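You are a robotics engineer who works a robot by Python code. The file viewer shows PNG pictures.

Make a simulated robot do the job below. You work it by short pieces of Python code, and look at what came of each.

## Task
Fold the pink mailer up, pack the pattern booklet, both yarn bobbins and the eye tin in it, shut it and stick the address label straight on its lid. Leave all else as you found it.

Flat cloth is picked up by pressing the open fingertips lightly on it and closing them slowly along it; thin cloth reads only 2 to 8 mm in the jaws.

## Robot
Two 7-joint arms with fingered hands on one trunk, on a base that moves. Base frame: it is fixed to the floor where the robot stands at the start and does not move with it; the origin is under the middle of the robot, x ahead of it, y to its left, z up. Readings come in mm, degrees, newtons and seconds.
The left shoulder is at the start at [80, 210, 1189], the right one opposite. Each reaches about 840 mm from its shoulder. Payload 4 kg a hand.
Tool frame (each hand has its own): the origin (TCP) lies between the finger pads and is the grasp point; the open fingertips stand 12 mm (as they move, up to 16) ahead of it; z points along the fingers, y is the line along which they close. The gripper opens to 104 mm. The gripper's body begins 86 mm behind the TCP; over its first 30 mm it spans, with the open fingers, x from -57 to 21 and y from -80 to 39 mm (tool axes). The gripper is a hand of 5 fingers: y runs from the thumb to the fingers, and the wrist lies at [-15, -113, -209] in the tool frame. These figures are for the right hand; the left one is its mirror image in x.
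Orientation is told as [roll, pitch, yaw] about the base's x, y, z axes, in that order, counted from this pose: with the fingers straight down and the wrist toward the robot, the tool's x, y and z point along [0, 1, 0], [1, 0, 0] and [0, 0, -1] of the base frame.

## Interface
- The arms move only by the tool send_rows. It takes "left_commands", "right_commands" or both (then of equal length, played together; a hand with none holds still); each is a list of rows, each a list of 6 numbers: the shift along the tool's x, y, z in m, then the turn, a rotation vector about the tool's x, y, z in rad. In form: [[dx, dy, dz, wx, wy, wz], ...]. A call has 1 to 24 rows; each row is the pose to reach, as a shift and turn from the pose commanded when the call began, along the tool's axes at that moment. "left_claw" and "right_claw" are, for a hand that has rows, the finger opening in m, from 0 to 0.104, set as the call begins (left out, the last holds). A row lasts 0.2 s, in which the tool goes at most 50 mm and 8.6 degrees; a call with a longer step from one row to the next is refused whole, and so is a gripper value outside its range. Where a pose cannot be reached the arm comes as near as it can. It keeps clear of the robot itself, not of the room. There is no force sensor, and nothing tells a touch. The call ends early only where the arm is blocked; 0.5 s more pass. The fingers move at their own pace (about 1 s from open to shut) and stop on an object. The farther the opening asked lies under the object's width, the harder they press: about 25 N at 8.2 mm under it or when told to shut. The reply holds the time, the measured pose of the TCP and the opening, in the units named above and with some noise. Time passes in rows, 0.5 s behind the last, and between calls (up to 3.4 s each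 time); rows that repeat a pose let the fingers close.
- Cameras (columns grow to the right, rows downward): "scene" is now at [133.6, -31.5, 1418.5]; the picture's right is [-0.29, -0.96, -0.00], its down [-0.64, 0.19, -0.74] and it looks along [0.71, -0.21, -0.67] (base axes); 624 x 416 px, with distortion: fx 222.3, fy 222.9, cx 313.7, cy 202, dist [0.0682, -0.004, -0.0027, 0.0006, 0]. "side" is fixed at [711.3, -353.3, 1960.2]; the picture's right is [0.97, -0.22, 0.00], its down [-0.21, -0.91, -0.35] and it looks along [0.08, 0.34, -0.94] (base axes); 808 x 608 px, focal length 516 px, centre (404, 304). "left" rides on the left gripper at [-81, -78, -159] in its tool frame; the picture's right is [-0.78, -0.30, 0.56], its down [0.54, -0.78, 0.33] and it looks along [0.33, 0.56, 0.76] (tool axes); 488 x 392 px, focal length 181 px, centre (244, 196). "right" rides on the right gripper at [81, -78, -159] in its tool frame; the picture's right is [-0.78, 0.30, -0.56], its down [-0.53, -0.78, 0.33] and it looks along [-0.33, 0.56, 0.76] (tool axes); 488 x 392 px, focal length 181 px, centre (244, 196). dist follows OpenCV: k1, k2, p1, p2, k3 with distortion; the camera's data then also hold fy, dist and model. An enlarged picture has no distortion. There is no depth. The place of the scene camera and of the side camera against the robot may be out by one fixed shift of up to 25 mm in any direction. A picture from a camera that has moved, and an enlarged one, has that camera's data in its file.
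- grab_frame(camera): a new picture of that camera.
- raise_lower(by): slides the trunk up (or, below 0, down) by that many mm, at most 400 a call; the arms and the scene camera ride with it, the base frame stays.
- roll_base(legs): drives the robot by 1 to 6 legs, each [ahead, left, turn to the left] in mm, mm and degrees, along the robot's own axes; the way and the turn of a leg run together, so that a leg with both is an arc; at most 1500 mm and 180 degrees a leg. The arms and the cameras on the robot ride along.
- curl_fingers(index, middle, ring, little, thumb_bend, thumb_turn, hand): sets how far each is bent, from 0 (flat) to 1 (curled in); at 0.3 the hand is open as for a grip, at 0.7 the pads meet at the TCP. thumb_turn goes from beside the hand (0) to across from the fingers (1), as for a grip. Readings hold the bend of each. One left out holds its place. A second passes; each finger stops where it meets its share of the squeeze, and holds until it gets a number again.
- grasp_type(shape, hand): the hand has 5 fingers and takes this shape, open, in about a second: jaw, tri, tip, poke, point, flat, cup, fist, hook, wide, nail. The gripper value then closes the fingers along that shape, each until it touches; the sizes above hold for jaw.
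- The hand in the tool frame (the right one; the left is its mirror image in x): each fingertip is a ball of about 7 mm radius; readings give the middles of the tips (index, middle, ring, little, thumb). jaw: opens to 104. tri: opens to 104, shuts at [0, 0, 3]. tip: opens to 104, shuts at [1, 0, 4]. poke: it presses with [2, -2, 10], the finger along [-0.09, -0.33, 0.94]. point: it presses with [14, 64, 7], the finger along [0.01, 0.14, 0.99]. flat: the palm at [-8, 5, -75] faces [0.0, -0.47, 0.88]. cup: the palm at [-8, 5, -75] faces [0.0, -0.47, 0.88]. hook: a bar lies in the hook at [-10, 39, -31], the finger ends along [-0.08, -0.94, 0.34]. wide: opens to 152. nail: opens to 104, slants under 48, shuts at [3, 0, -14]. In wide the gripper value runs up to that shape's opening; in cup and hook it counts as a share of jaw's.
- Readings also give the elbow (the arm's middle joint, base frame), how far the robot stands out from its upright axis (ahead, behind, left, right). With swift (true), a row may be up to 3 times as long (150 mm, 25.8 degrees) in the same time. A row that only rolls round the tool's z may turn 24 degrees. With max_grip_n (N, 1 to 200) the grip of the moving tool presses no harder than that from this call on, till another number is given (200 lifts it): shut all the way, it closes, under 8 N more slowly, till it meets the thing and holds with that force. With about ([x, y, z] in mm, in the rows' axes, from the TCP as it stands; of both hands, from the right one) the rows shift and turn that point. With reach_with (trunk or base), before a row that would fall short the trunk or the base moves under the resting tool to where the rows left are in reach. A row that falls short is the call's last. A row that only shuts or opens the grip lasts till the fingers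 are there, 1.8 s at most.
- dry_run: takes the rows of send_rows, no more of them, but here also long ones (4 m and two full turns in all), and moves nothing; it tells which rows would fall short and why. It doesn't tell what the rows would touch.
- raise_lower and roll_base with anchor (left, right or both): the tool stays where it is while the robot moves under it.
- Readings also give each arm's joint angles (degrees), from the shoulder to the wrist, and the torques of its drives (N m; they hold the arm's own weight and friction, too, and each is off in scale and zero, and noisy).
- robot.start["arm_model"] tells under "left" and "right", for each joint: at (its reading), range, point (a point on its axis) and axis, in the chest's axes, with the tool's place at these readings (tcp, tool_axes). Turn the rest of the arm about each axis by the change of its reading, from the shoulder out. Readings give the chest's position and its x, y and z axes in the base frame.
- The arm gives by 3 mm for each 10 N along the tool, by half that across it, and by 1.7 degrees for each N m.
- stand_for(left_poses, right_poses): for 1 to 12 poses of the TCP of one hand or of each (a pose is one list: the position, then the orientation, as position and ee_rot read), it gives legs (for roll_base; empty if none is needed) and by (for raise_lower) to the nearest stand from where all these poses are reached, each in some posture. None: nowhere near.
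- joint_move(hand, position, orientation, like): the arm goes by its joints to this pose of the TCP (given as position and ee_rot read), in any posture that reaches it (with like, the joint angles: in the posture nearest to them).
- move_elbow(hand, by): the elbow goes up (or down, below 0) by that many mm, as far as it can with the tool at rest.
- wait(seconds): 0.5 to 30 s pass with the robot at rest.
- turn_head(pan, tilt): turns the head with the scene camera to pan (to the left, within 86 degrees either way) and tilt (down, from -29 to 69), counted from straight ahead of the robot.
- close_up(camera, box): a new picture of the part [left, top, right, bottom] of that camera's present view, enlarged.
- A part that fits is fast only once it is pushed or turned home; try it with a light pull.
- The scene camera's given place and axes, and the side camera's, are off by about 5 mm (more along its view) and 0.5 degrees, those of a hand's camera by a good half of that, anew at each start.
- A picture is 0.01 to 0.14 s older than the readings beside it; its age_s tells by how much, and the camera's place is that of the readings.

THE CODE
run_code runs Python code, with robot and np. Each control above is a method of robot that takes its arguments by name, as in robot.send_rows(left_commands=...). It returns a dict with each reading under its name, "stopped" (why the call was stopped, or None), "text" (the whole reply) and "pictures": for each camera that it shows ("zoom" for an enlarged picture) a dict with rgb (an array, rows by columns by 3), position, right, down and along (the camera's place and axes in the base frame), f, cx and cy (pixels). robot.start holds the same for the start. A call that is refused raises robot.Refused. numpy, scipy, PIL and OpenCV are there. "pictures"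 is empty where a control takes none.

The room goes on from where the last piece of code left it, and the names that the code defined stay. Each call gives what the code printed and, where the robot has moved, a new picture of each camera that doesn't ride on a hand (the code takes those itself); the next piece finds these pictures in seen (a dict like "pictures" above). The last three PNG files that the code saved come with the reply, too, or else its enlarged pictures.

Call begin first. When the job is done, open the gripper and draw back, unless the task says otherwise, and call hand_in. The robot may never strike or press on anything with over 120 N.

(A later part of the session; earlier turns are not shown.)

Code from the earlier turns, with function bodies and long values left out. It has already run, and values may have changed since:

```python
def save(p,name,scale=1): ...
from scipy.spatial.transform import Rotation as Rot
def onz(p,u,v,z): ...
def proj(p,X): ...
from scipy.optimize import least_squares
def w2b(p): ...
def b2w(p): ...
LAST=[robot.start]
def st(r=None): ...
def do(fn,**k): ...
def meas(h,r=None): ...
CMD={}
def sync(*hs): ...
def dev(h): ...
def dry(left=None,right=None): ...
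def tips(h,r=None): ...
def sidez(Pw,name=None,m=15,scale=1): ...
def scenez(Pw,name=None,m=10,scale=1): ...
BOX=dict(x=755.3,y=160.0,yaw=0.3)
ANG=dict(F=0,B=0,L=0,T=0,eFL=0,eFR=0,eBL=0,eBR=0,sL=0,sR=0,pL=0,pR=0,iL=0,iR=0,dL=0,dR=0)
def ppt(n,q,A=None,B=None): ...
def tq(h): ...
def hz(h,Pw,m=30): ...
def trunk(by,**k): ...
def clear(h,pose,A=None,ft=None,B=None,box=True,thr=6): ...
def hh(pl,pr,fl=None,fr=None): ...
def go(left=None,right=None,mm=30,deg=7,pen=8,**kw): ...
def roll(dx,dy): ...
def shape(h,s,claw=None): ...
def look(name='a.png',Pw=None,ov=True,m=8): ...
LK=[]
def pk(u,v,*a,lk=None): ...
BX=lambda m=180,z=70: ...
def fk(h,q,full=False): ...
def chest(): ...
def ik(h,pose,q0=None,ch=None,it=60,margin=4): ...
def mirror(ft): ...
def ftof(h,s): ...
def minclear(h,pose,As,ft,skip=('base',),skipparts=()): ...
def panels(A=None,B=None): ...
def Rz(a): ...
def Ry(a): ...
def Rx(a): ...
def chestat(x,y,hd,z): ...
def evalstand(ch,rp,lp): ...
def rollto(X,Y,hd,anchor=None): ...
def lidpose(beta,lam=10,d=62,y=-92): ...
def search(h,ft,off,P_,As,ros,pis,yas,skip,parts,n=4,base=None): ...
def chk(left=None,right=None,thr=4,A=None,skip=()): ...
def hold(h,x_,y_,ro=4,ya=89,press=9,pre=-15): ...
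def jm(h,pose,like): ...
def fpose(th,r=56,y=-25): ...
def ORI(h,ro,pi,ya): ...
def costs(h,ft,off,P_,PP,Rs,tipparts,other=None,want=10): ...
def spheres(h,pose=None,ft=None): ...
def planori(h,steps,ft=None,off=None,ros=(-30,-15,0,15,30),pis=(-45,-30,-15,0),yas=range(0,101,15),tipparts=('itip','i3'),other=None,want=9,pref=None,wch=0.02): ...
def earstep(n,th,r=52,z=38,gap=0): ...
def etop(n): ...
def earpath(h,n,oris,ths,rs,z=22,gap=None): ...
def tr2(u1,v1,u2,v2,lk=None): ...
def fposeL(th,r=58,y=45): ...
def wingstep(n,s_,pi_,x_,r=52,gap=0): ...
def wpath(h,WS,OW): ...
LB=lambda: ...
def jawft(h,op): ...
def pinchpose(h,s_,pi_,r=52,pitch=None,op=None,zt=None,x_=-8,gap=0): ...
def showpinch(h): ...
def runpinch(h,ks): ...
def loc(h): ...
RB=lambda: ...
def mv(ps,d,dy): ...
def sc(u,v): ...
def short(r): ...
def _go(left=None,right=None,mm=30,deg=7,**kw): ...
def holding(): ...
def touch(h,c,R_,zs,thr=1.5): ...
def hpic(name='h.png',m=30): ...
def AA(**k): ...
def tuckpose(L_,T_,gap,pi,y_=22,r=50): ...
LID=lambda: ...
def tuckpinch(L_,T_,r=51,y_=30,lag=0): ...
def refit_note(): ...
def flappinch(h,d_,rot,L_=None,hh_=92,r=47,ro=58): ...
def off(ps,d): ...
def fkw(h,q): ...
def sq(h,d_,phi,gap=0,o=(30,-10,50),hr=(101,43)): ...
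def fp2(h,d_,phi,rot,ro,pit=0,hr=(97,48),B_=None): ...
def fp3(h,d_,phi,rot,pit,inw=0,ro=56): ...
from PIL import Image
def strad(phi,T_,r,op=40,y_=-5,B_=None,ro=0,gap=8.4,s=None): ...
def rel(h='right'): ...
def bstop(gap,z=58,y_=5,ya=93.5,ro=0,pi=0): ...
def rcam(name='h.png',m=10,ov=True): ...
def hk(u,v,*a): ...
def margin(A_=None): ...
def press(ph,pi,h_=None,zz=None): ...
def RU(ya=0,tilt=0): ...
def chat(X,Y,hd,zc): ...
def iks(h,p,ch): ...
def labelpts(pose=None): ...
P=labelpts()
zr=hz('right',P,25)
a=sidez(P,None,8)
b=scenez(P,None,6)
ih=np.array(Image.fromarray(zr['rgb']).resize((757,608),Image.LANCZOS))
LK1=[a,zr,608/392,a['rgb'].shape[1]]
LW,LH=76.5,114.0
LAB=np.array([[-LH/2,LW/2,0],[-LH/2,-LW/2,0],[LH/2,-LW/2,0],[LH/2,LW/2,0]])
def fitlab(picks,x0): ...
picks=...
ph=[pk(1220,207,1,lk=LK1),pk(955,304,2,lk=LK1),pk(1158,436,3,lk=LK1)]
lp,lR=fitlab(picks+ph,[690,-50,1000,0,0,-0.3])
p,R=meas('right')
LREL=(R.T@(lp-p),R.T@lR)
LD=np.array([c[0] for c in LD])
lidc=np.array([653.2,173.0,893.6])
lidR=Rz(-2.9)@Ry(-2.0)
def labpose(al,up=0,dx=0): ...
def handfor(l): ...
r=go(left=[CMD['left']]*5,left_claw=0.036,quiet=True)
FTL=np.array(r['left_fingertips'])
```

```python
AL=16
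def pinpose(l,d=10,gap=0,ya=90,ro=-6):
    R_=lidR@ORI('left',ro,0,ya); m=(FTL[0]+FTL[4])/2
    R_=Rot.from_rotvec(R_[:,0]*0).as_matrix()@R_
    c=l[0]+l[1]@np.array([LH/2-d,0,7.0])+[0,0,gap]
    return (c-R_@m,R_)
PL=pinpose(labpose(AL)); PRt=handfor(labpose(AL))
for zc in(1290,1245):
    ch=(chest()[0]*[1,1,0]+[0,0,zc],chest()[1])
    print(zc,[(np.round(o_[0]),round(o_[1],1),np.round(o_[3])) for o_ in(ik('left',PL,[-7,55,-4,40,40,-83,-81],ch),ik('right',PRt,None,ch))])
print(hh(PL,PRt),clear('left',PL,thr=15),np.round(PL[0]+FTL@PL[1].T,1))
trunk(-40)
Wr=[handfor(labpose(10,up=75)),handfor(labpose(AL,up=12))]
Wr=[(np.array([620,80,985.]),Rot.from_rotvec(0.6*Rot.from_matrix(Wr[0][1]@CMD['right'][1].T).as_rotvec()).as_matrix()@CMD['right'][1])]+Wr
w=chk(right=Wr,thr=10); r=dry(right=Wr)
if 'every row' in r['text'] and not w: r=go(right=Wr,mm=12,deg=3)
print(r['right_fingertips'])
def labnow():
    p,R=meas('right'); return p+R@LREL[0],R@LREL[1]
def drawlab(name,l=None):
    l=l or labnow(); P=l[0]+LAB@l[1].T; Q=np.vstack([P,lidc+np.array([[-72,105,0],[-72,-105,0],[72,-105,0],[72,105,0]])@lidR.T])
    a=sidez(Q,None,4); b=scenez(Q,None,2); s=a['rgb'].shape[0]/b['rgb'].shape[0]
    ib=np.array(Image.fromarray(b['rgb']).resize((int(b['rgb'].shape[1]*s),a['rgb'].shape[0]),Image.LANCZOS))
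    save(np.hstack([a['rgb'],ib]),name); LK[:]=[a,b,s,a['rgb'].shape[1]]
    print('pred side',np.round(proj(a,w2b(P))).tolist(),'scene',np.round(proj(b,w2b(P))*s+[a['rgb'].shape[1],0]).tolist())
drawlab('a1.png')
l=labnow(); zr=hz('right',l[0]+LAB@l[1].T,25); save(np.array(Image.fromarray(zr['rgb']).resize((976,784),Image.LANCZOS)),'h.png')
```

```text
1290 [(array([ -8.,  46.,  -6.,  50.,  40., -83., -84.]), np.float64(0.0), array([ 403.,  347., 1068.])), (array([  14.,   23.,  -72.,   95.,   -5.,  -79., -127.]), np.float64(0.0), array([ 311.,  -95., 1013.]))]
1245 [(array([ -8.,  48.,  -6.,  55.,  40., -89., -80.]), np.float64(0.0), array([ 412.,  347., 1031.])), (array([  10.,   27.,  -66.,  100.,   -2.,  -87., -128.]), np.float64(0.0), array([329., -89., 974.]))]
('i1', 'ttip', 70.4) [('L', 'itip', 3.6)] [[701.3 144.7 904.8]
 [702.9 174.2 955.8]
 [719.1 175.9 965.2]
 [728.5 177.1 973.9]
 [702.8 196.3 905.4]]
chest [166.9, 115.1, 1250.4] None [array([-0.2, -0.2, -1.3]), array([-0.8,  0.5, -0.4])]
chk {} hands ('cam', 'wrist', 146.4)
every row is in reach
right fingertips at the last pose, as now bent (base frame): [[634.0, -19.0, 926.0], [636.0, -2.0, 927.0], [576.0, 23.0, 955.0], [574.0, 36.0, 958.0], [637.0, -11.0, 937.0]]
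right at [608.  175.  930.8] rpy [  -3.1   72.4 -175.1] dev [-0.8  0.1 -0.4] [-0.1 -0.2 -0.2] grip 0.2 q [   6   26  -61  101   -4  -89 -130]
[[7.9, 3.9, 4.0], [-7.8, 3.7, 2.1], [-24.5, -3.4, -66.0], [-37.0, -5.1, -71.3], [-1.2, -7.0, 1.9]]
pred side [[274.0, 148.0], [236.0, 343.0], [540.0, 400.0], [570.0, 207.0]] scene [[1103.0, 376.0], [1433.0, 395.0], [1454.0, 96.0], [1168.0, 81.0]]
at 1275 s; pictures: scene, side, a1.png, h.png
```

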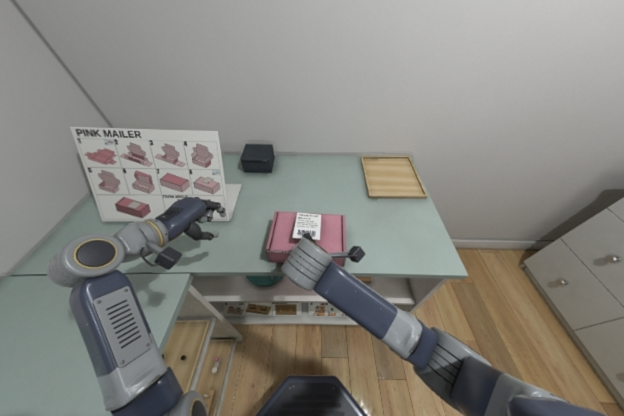

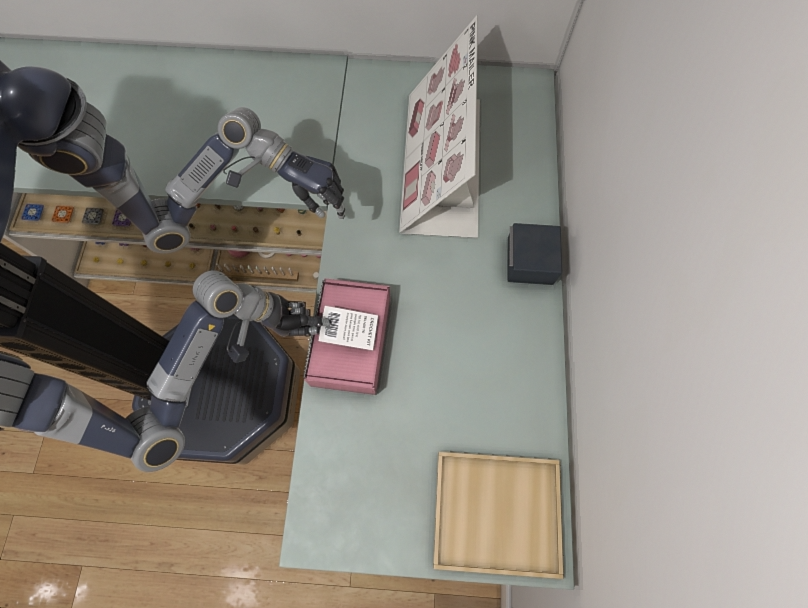

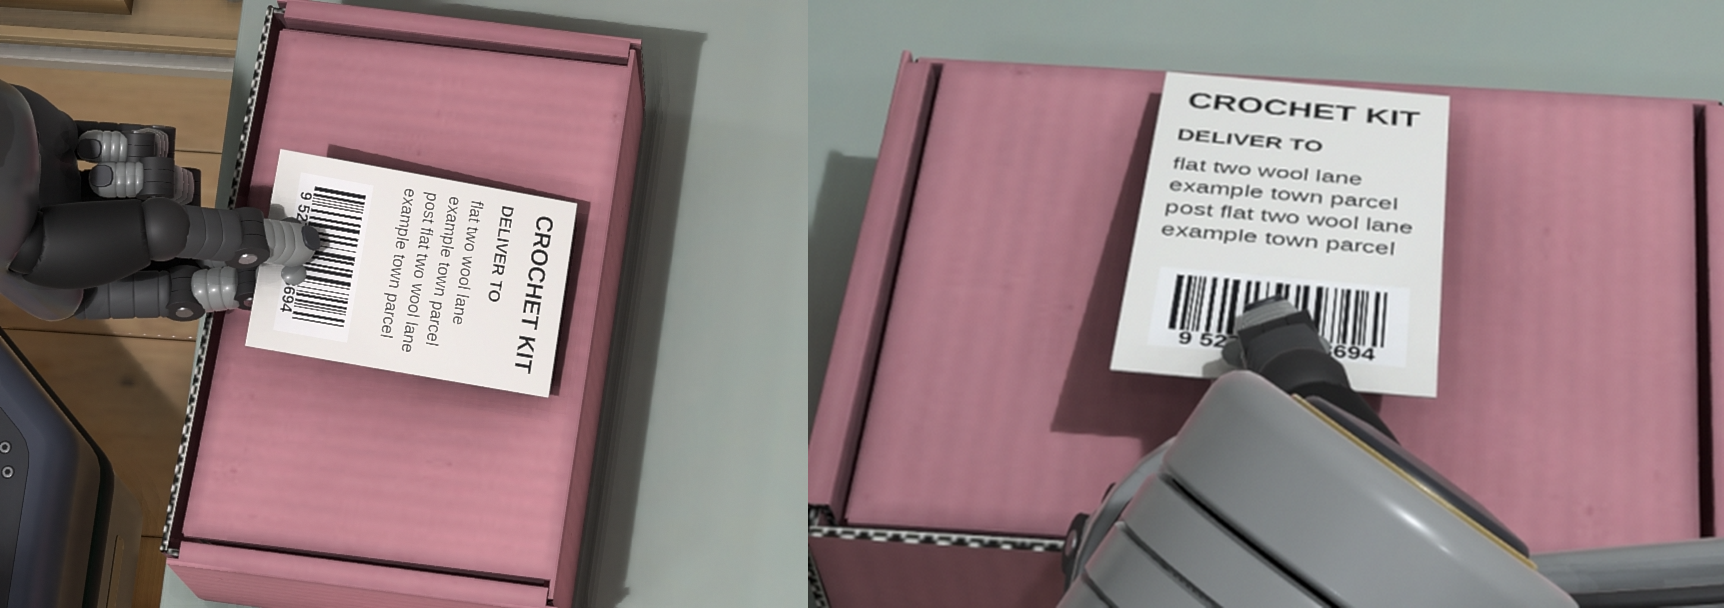

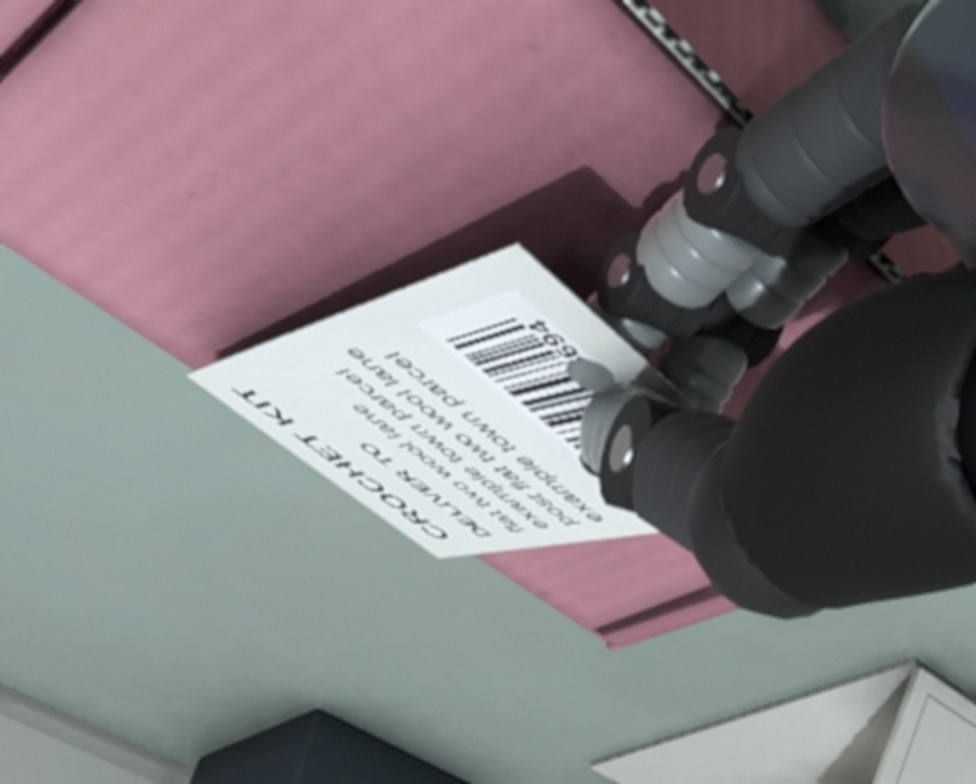

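```python
picks=[pk(u,v,i) for i,(u,v) in enumerate(((280,150),(245,346),(548,397),(577,203)))]+[pk(u,v,i) for i,(u,v) in enumerate(((1110,370),(1436,396),(1449,97),(1165,71)))]
ph=[(zr,np.array(uv,float)/2,i) for uv,i in(((519,243),1),((188,376),2),((440,559),3))]
l0=labnow(); x0=np.r_[l0[0],Rot.from_matrix(l0[1]).as_rotvec()]
lp,lR=fitlab(picks,x0); lp2,lR2=fitlab(picks+ph,x0)
print('rel lid',np.round((lp+LAB@lR.T-lidc)@lidR,1).tolist(),np.round(Rot.from_matrix(lidR.T@lR).as_euler('xyz',degrees=True),1))
print(tr2(280,28,845,521),tr2(628,66,942,65),tr2(549,579,1693,103))
for uv,z_ in(((280,28),889.3),((183,537),889.3),((549,579),894.3),((628,66),894.3)):
    X=b2w(onz(LK[0],*uv,z_)); print(np.round((X-lidc)@lidR,1))
```

```text
label centre [656.6 173.2 919.8] rpy [ 3.1 13.2 -2.1] res [-0.2 -0.  -0.1  0.7  0.2  0.6 -0.2  0.1 -0.7 -0.3 -0.3  0.1 -0.1 -0.4 -0.3  0.2]
label centre [656.1 174.3 920. ] rpy [ 3.3 13.7 -1.8] res [-0.8 -1.1 -0.3 -0.1 -0.1 -0.6 -0.8 -1.2 -1.5 -0.4 -1.  -0.1 -1.5  0.1 -1.7  0.8 -2.1 -1.7 -3.5 -1.7 -1.6 -0.7]
rel lid [[-50.7, 37.9, 42.9], [-50.7, -38.5, 39.0], [59.3, -37.0, 9.1], [59.3, 39.4, 13.1]] [ 3.1 15.2  0.8]
(array([588.3, 279.6, 889.5]), [0.6, 0.6]) (array([727.9, 272.6, 893.7]), [0.2, 0.2]) (array([716. ,  66.8, 895.9]), [0.3, 0.3])
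[-70.3 103.9  -1.8]
[ -70.3 -102.7   -1.8]
[  68.  -102.3   -1.7]
[ 69.6 103.2  -1.7]
at 1275 s; pictures: none, as the robot has not moved
```

```python
p,R=meas('right'); LREL=(R.T@(lp-p),R.T@lR)
lidc=lidc+lidR@np.array([-0.6,0.5,-0.6])
dR=CMD['right'][0]-p
tg=handfor(labpose(AL,up=3)); tg=(tg[0]+dR,tg[1]); print(clear('right',tg,thr=12))
go(right=tg,mm=3,deg=1.5)
PL=pinpose(labpose(AL),gap=22)
Wl=[(np.array([670,300,990.]),ORI('left',3,-12,52)),pinpose(labpose(AL),gap=55,ya=80),PL]
w=chk(left=Wl); r=dry(left=Wl)
if 'every row' in r['text'] and not w: go(left=Wl,mm=18,deg=6)
print(np.round((tips('left')[[0,4]]-lidc)@lidR,1),LAST[0]['right_fingertips'])
drawlab('a1.png')
l=labnow(); zr=hz('right',l[0]+LAB@l[1].T,25); zl=hz('left',l[0]+LAB@l[1].T,25); save(np.hstack([np.array(Image.fromarray(q_['rgb']).resize((854,686),Image.LANCZOS)) for q_ in(zr,zl)]),'h.png')
```

```text
[('F', 'm2', 11.7)]
right at [605.3 176.2 922.4] rpy [   5.4   71.2 -167.4] dev [-1.3  0.5 -1.8] [ 0.1 -0.2 -0.3] grip 0.2 q [   4   27  -62   98   -4  -91 -129]
chk {} hands ('t2', 'ttip', 76.3)
every row is in reach
left fingertips at the last pose, as now bent (base frame): [[712.0, -66.0, 925.0], [723.0, -39.0, 977.0], [738.0, -41.0, 987.0], [748.0, -44.0, 995.0], [729.0, -18.0, 926.0]]
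left at [700.3 171.1 929. ] rpy [  7.9  -0.1 -92.8] dev [-0.3  0.5 -0.8] [-0.1  0.1  0.1] grip 38.5 q [ -6  49  -7  58  41 -91 -78]
[[ 50.3 -25.3  30.7]
 [ 49.2  26.3  31.3]] [[7.9, 3.9, 4.0], [-9.4, 2.0, 1.0], [-24.5, -3.4, -66.0], [-37.0, -5.1, -71.3], [-1.2, -7.0, 1.9]]
pred side [[281.0, 157.0], [243.0, 353.0], [547.0, 410.0], [577.0, 217.0]] scene [[1112.0, 384.0], [1434.0, 405.0], [1455.0, 110.0], [1176.0, 93.0]]
at 1280 s; pictures: scene, side, a1.png, h.png
```

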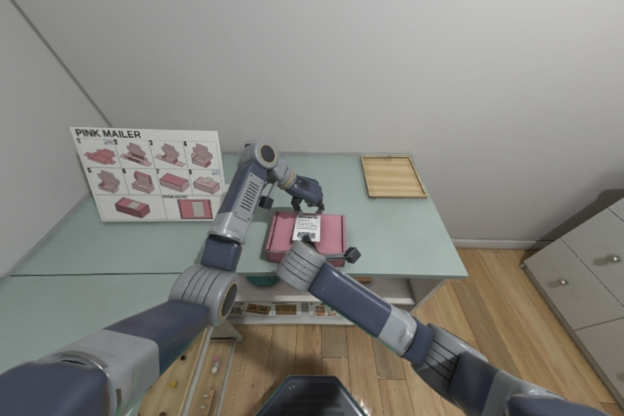

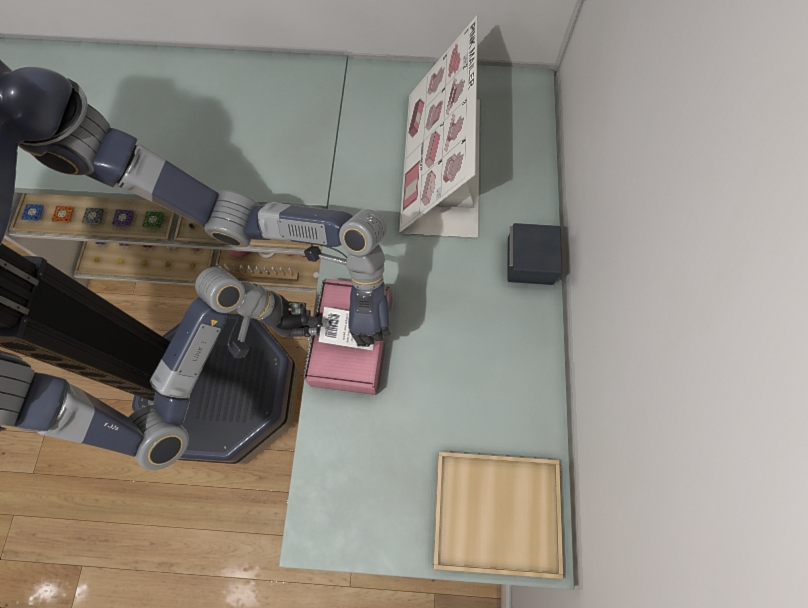

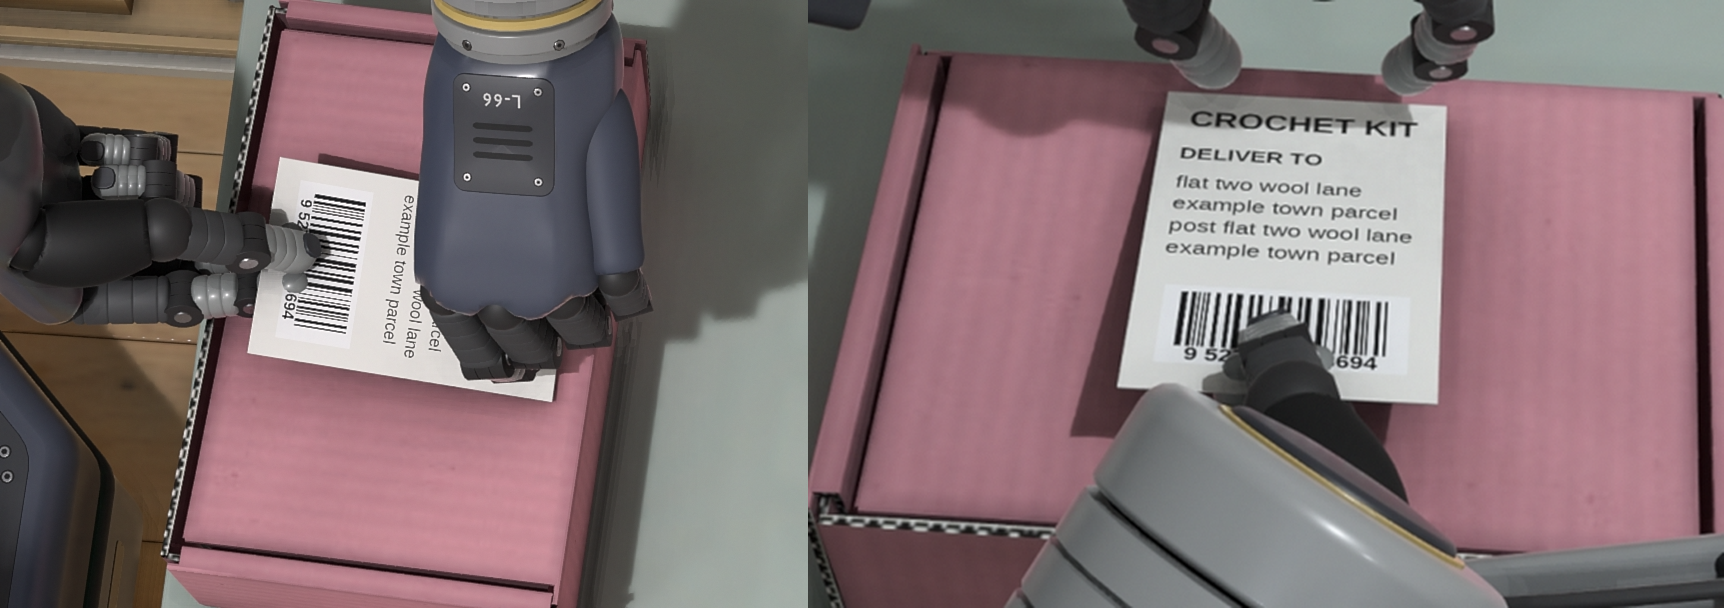

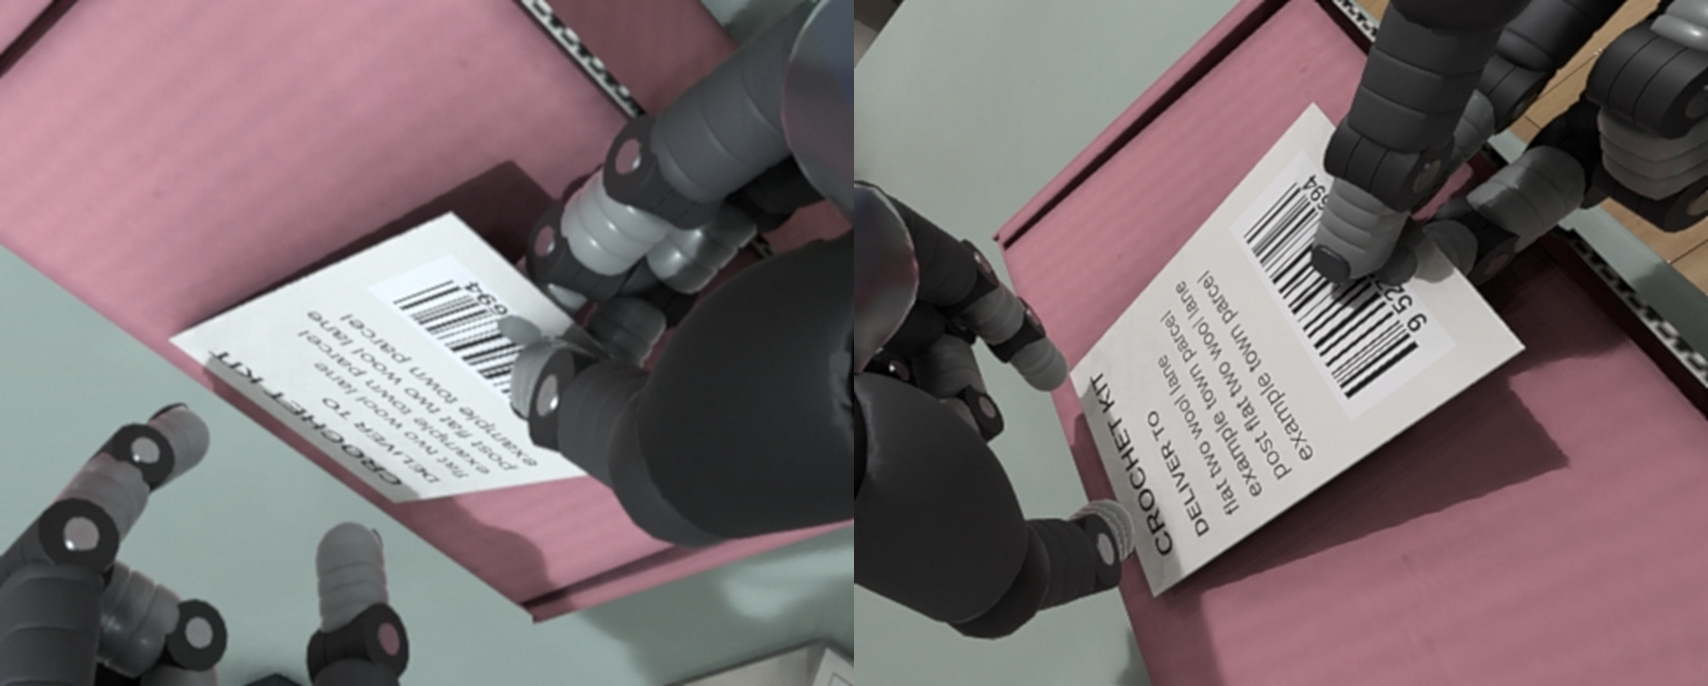

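```python
picks=[pk(u,v,i) for i,(u,v) in enumerate(((279,157),(248,352),(552,402)))]+[pk(u,v,i) for i,(u,v) in enumerate(((1117,387),(1438,404),(1446,106),(1168,92)))]
k=488/854
ph=[(zl,np.array([uv[0]-854,uv[1]],float)*k,i) for uv,i in(((1524,347),0),((1312,102),1),((1070,375),2),((1154,597),3))]
l0=labnow(); x0=np.r_[l0[0],Rot.from_matrix(l0[1]).as_rotvec()]
for pp in(picks,picks+ph,ph):
    lp_,lR_=fitlab(pp,x0)
    print('rel lid',np.round((lp_+LAB@lR_.T-lidc)@lidR,1).tolist(),np.round(Rot.from_matrix(lidR.T@lR_).as_euler('xyz',degrees=True),1))
    if pp is picks: lp,lR=lp_,lR_
for uv,z_ in(((279,29),889.3),((184,541),889.3),((553,587),894.3)):
    X=b2w(onz(LK[0],*uv,z_)); print(np.round((X-lidc)@lidR,1))
for uv,z_ in(((856,509),889.3),((952,56),894.3),((1693,97),894.3)):
    q_=pk(*uv); X=b2w(onz(q_[0],*q_[1],z_)); print('scene',np.round((X-lidc)@lidR,1))
```

```text
label centre [655.1 174.1 912. ] rpy [ 0.9 13.4 -1.6] res [ 0.   0.3 -0.5  1.1 -0.1  0.6 -0.8 -0.1 -0.6 -0.4 -0.  -0.2 -0.5  0. ]
rel lid [[-52.5, 37.7, 34.7], [-51.1, -38.8, 33.4], [58.8, -36.3, 3.1], [57.3, 40.2, 4.3]] [ 0.9 15.4  1.3]
label centre [654.1 174.6 911. ] rpy [ 1.2 13.7 -1.5] res [-0.9  0.1 -1.3  0.9 -1.1  0.2 -1.2  1.  -1.   0.9 -0.7  1.5 -1.2  1.6 -1.9  0.8 -1.8  0.6 -1.9 -0.1 -1.5  0.5]
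rel lid [[-53.6, 38.0, 34.2], [-52.1, -38.5, 32.6], [57.6, -35.7, 1.7], [56.1, 40.8, 3.3]] [ 1.3 15.7  1.4]
label centre [652.7 174.9 910.2] rpy [ 1.8 13.7 -1.3] res [-0.1 -0.1  0.   0.1 -0.1 -0.3  0.1  0.3]
rel lid [[-55.0, 38.0, 33.8], [-53.5, -38.4, 31.4], [56.2, -35.3, 0.6], [54.7, 41.1, 2.9]] [ 1.8 15.7  1.6]
[-70.7 103.   -1.2]
[ -69.7 -102.8   -1.2]
[  68.7 -103.8   -1.1]
scene [-69.9 101.8  -1.2]
scene [ 70.1 102.2  -1.1]
scene [  69.1 -103.9   -1.1]
at 1280 s; pictures: none, as the robot has not moved
```

```python
p,R=meas('right'); lR_m=Rot.from_matrix([lR,lR_]).mean().as_matrix(); lp_m=(2*lp+lp_)/3
LREL=(R.T@(lp_m-p),R.T@lR_m); dR=CMD['right'][0]-p
lidc=lidc+lidR@np.array([0,-0.4,0])
t1=handfor(labpose(AL,up=2.5)); t2=handfor(labpose(AL,up=-0.8))
print(clear('right',t2,thr=12),dR)
go(right=(t1[0]+dR*0.5,t1[1]),mm=2,deg=0.8)
go(right=(t2[0]+dR*0.5,t2[1]),left=pinpose(labpose(AL),gap=4),mm=3,deg=1)
print(np.round((tips('left')[[0,4]]-lidc)@lidR,1),LAST[0]['right_fingertips'])
drawlab('a1.png')
l=labnow(); zr=hz('right',l[0]+LAB@l[1].T,25); zl=hz('left',l[0]+LAB@l[1].T,25); save(np.hstack([np.array(Image.fromarray(q_['rgb']).resize((854,686),Image.LANCZOS)) for q_ in(zr,zl)]),'h.png')
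```

```text
[('F', 'm2', 8.6)] [0.31 0.06 0.84]
right at [605.9 175.2 923.7] rpy [   8.6   70.5 -165.6] dev [-0.6 -0.4 -0.7] [ 0.1 -0.1 -0.1] grip 0.1 q [   2   28  -61   98   -4  -93 -128]
left at [699.1 170.4 911.9] rpy [  7.9   0.  -93.1] dev [-1.4  0.2  0.1] [ 0.   0.1 -0.2] grip 38.5 q [ -7  48  -8  56  41 -89 -79]
right at [606.5 175.8 921.2] rpy [   8.4   70.6 -165.8] dev [-0.1  0.2  0.1] [ 0.2 -0.1 -0.1] grip 0.0 q [   2   28  -61   97   -4  -92 -128]
[[ 48.5 -25.6  13.6]
 [ 47.6  26.   14.3]] [[7.9, 3.9, 4.0], [-9.4, 2.0, 1.0], [-24.5, -3.4, -66.0], [-37.0, -5.1, -71.3], [-1.2, -7.0, 1.9]]
pred side [[282.0, 158.0], [245.0, 352.0], [546.0, 407.0], [575.0, 216.0]] scene [[1112.0, 392.0], [1433.0, 412.0], [1453.0, 117.0], [1174.0, 101.0]]
at 1283 s; pictures: scene, side, a1.png, h.png
```

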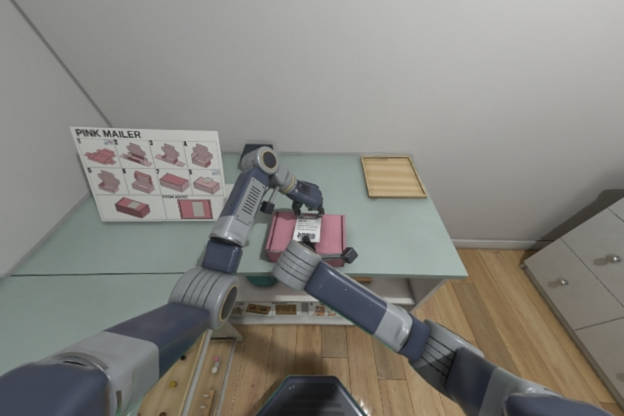

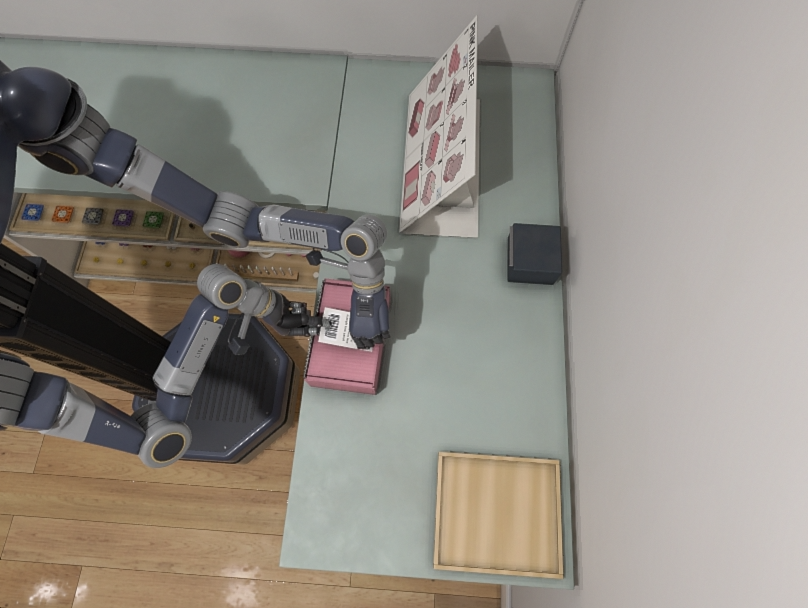

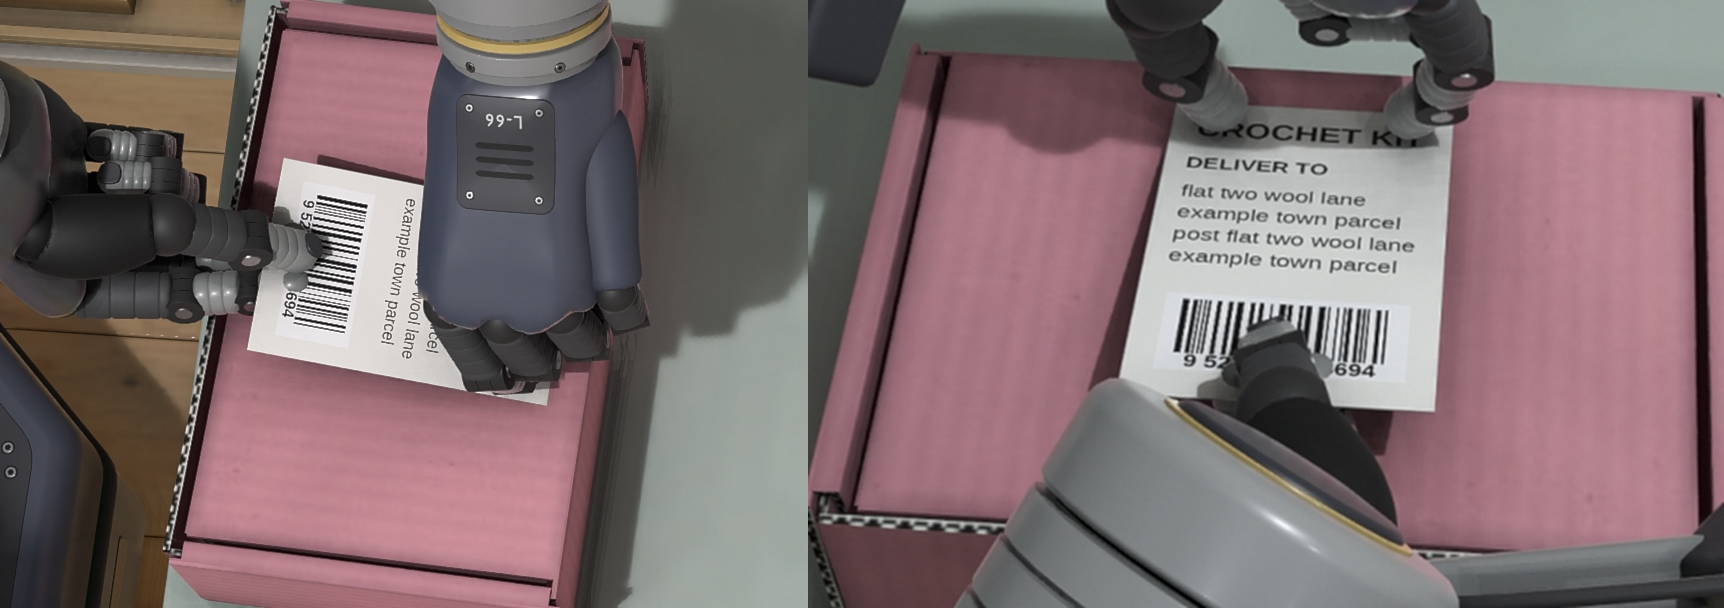

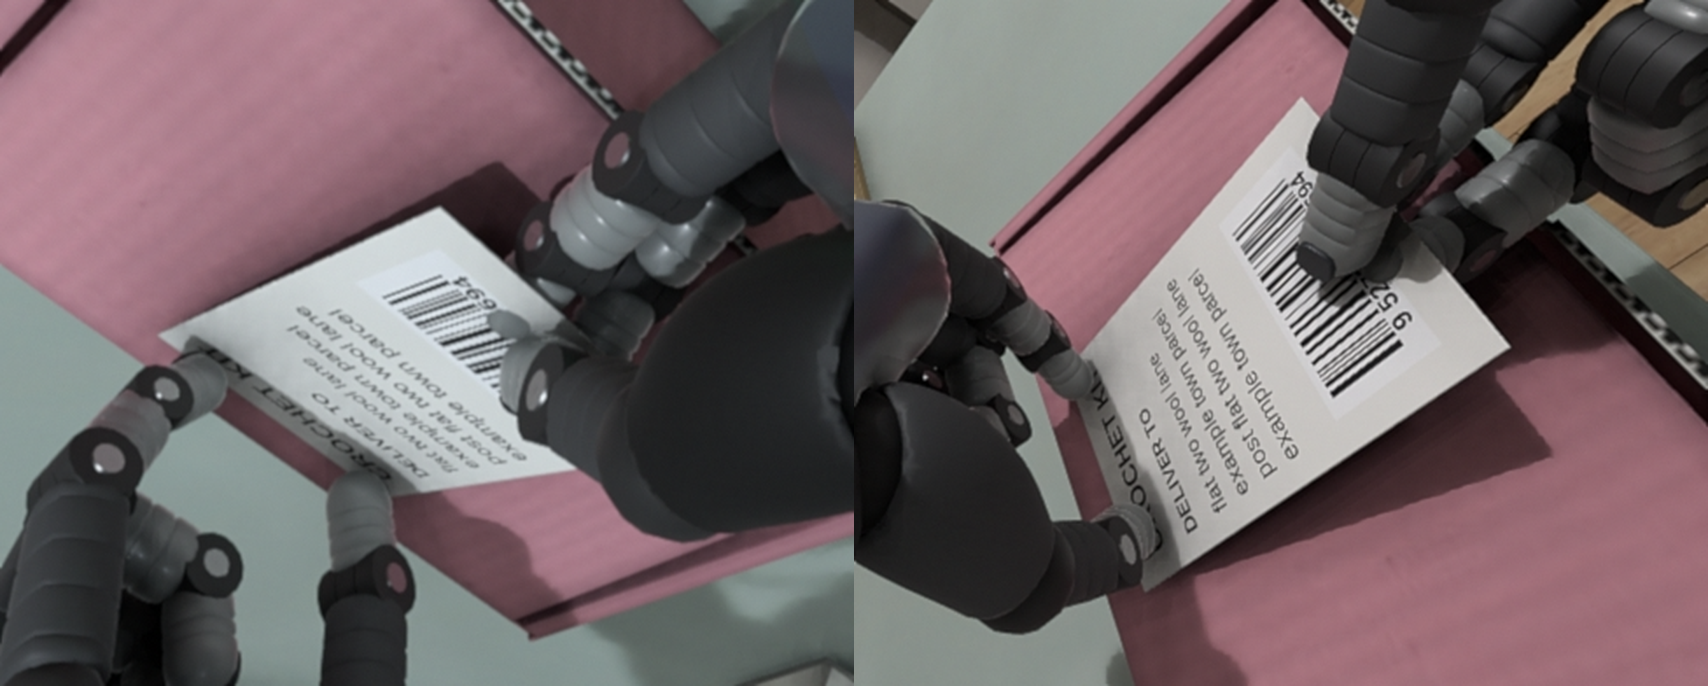

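```python
PLp=pinpose(labpose(AL),gap=-2.5)
go(left=[PLp,PLp],mm=2)
print(np.round((tips('left')[[0,4]]-lidc)@lidR,1),LAST[0]['left_bend'],LAST[0]['right_bend'])
def both(name='h.png'):
    P=lidc+LAB@lidR.T+[0,0,10]; zr=hz('right',P,25); zl=hz('left',P,25); save(np.hstack([np.array(Image.fromarray(q_['rgb']).resize((854,686),Image.LANCZOS)) for q_ in(zr,zl)]),name); return zr,zl
both('h0.png')
r=do('curl_fingers',hand='right',thumb_bend=0.58); print(r['right_fingertips'],r['right_bend'],dev('left'))
drawlab('a1.png'); zr,zl=both()
```

```text
left at [701.5 168.7 910. ] rpy [  8.2  -0.2 -93.1] dev [ 1.  -1.5  4.7] [-0.2 -0.2 -0.2] grip 32.5 q [ -7  48  -8  56  41 -88 -80]
[[ 50.  -21.3  12.8]
 [ 50.   19.2  13.2]] [0.6, 0.96, 0.97, 0.98, 0.57, 1.0] [0.7, 0.71, 1.0, 1.0, 0.69, 1.0]
[[9.5, 4.6, 5.6], [-9.8, 3.6, 1.6], [-25.2, -4.5, -64.9], [-35.7, -4.8, -70.6], [-2.2, -22.5, 1.7]] [0.69, 0.71, 1.0, 1.0, 0.58, 1.0] (array([ 1.17, -1.68,  4.82]), array([-0.21, -0.19, -0.3 ]))
pred side [[281.0, 158.0], [245.0, 352.0], [545.0, 406.0], [573.0, 215.0]] scene [[1113.0, 392.0], [1433.0, 410.0], [1452.0, 116.0], [1173.0, 102.0]]
at 1285 s; pictures: scene, side, h0.png, a1.png, h.png
```

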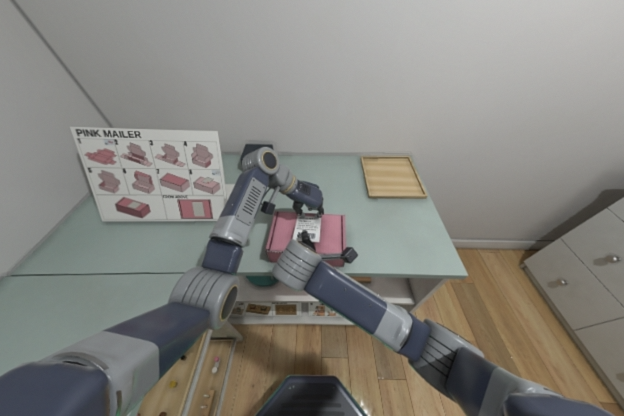

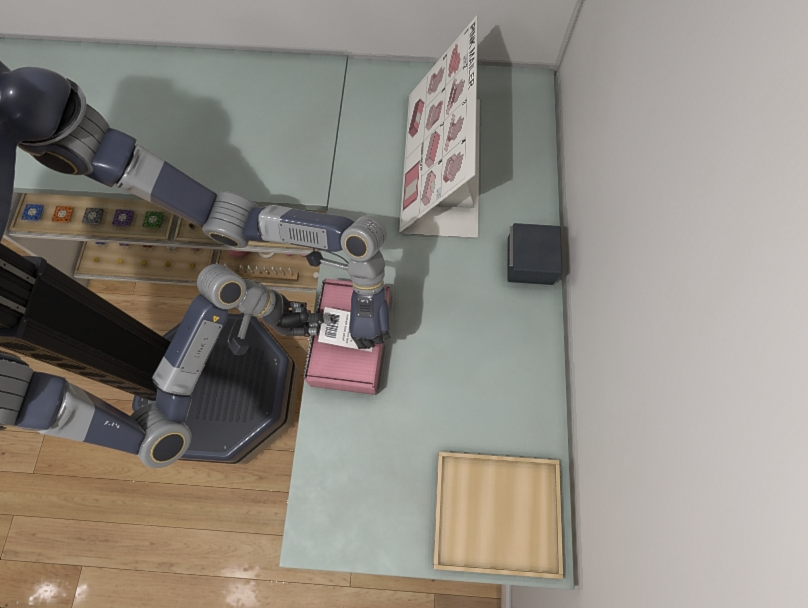

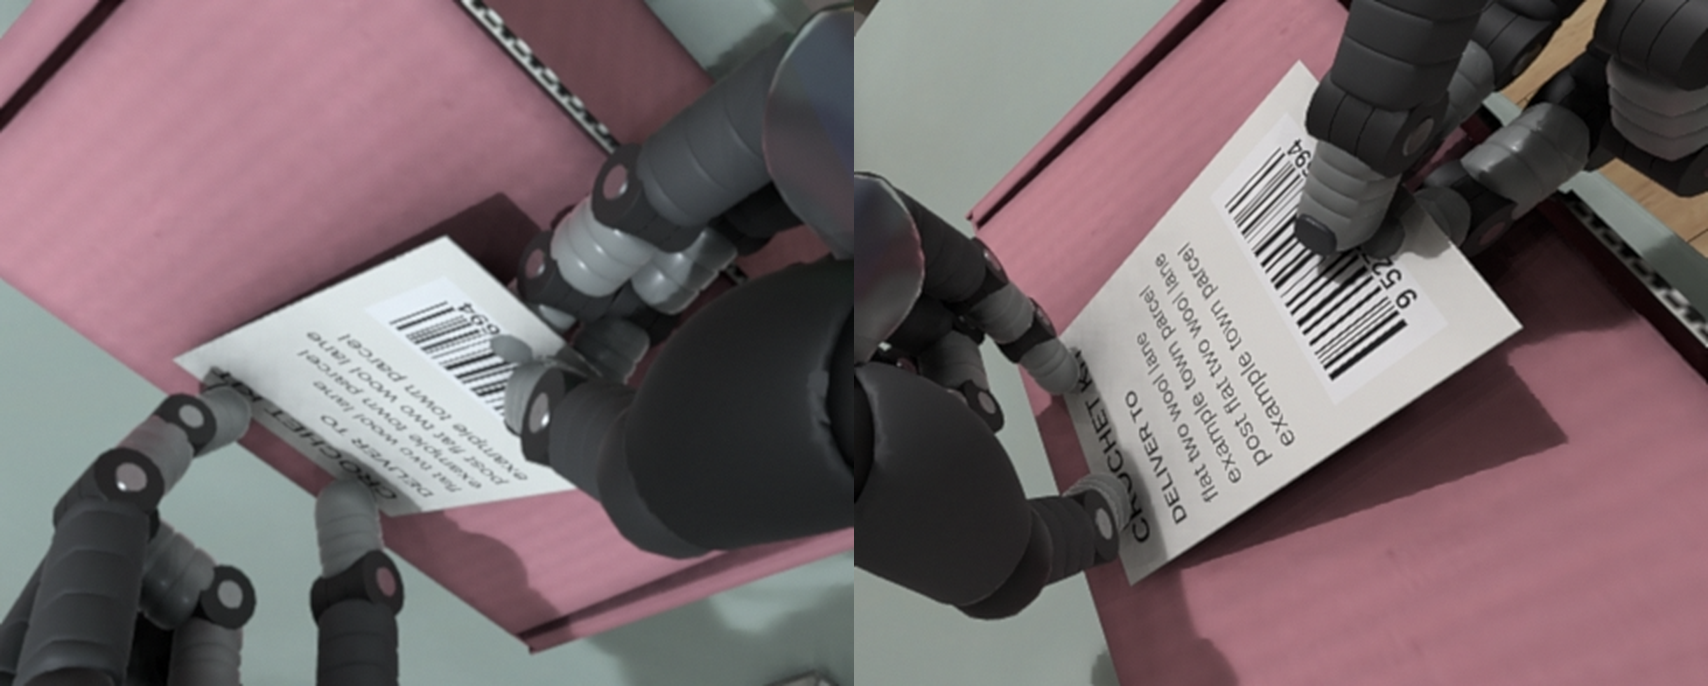

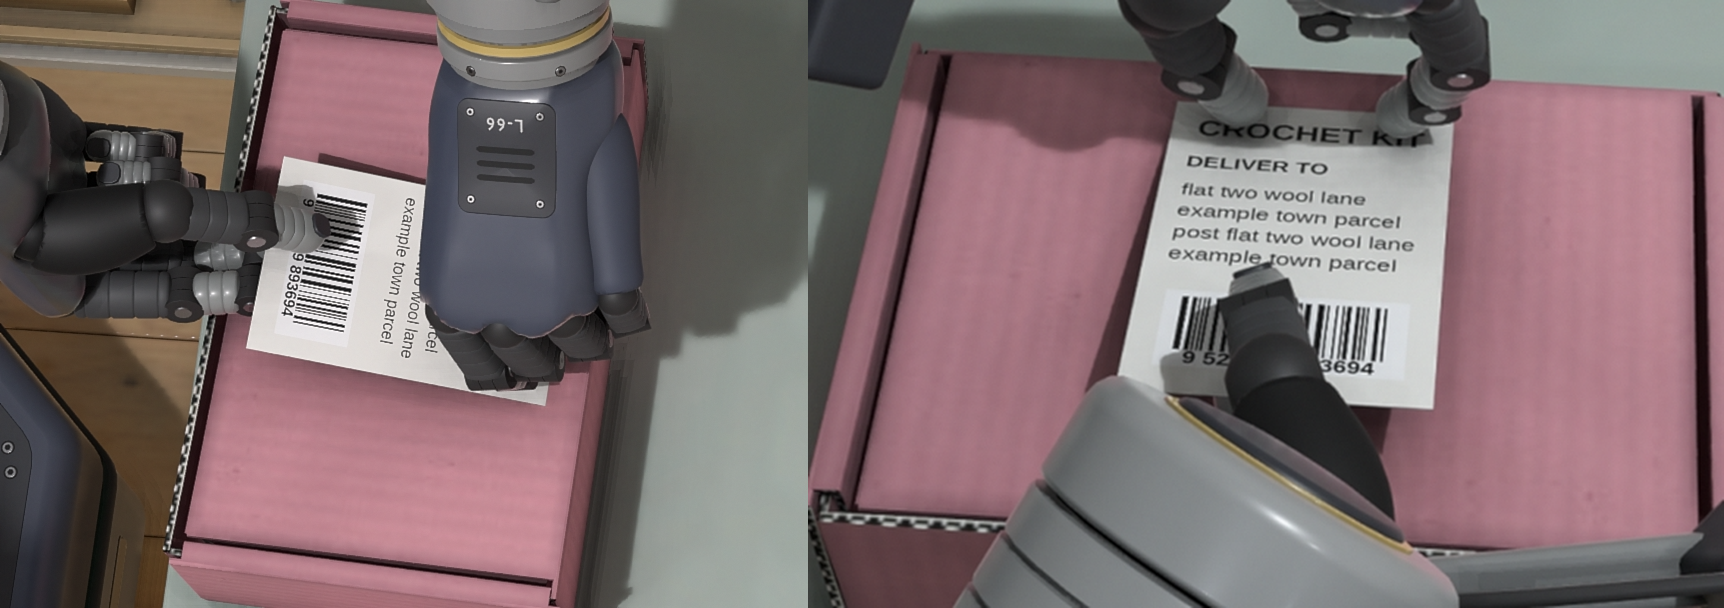

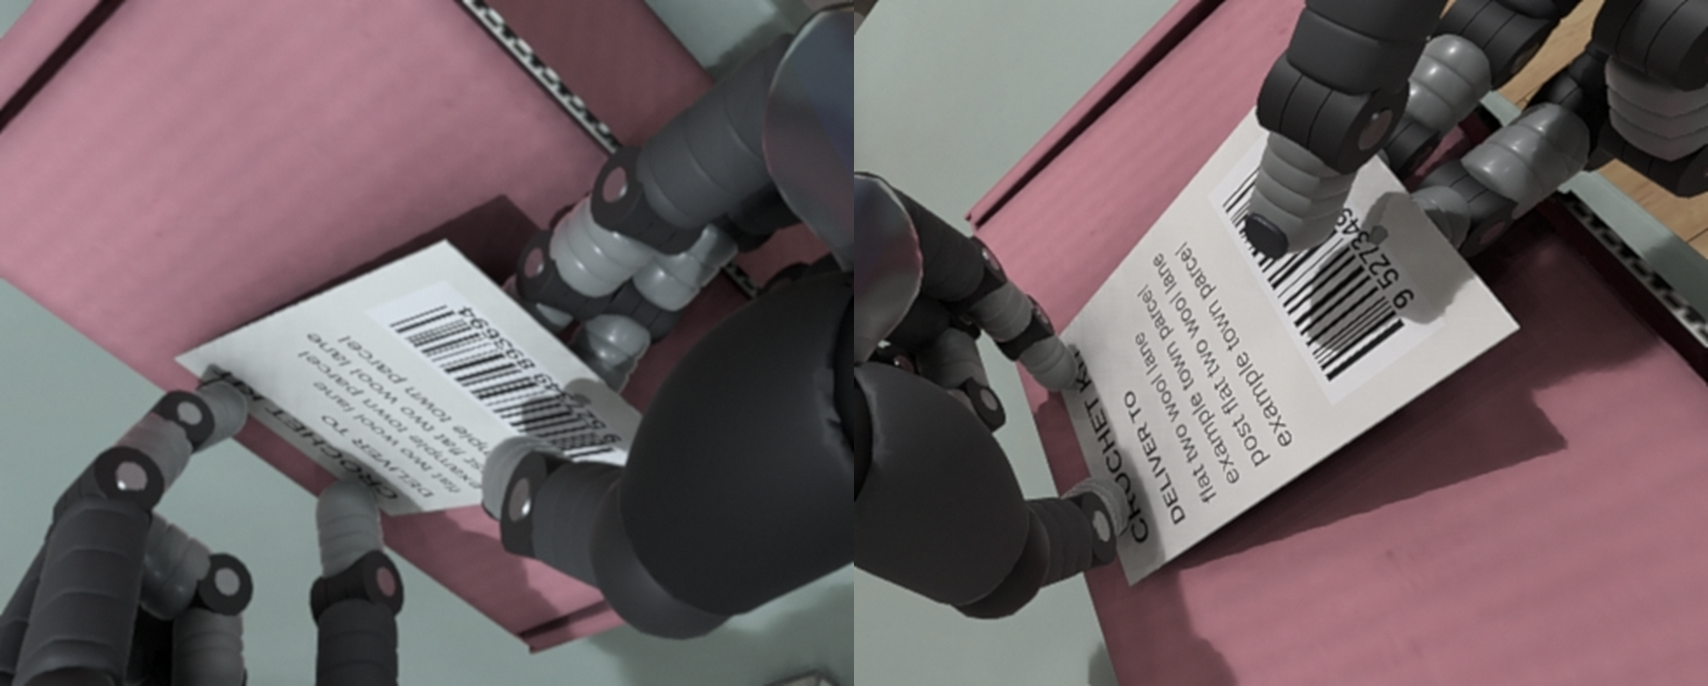

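```python
p0=CMD['right']; ex=lidR[:,0]
Wr=[(p0[0]-10*ex+[0,0,-3],p0[1]),(p0[0]-22*ex+[0,0,-7],p0[1]),(p0[0]-38*ex+[0,0,-5],p0[1])]
w=chk(right=Wr,thr=8)
go(right=Wr,mm=2.5)
print(np.round((tips('left')[[0,4]]-lidc)@lidR,1),dev('left'))
drawlab('a1.png',(lidc,lidR)); zr,zl=both()
```

```text
chk {('right', 'F'): (3.6, 'm2', 1, 4)} hands ('t1', 'ttip', 70.5)
right at [568.9 177.6 913.7] rpy [   8.4   70.6 -165.8] dev [ 0.3  0.1 -1. ] [ 0.2 -0.1 -0.1] grip 16.0 q [   3   22  -65  102   -9  -94 -126]
[[ 47.5 -24.5   8.2]
 [ 47.5  25.4   9. ]] (array([-0.87,  0.2 ,  1.42]), array([-0.19,  0.21, -0.3 ]))
pred side [[285.0, 185.0], [249.0, 374.0], [545.0, 407.0], [574.0, 217.0]] scene [[1123.0, 472.0], [1432.0, 490.0], [1454.0, 116.0], [1176.0, 102.0]]
at 1290 s; pictures: scene, side, a1.png, h.png
```

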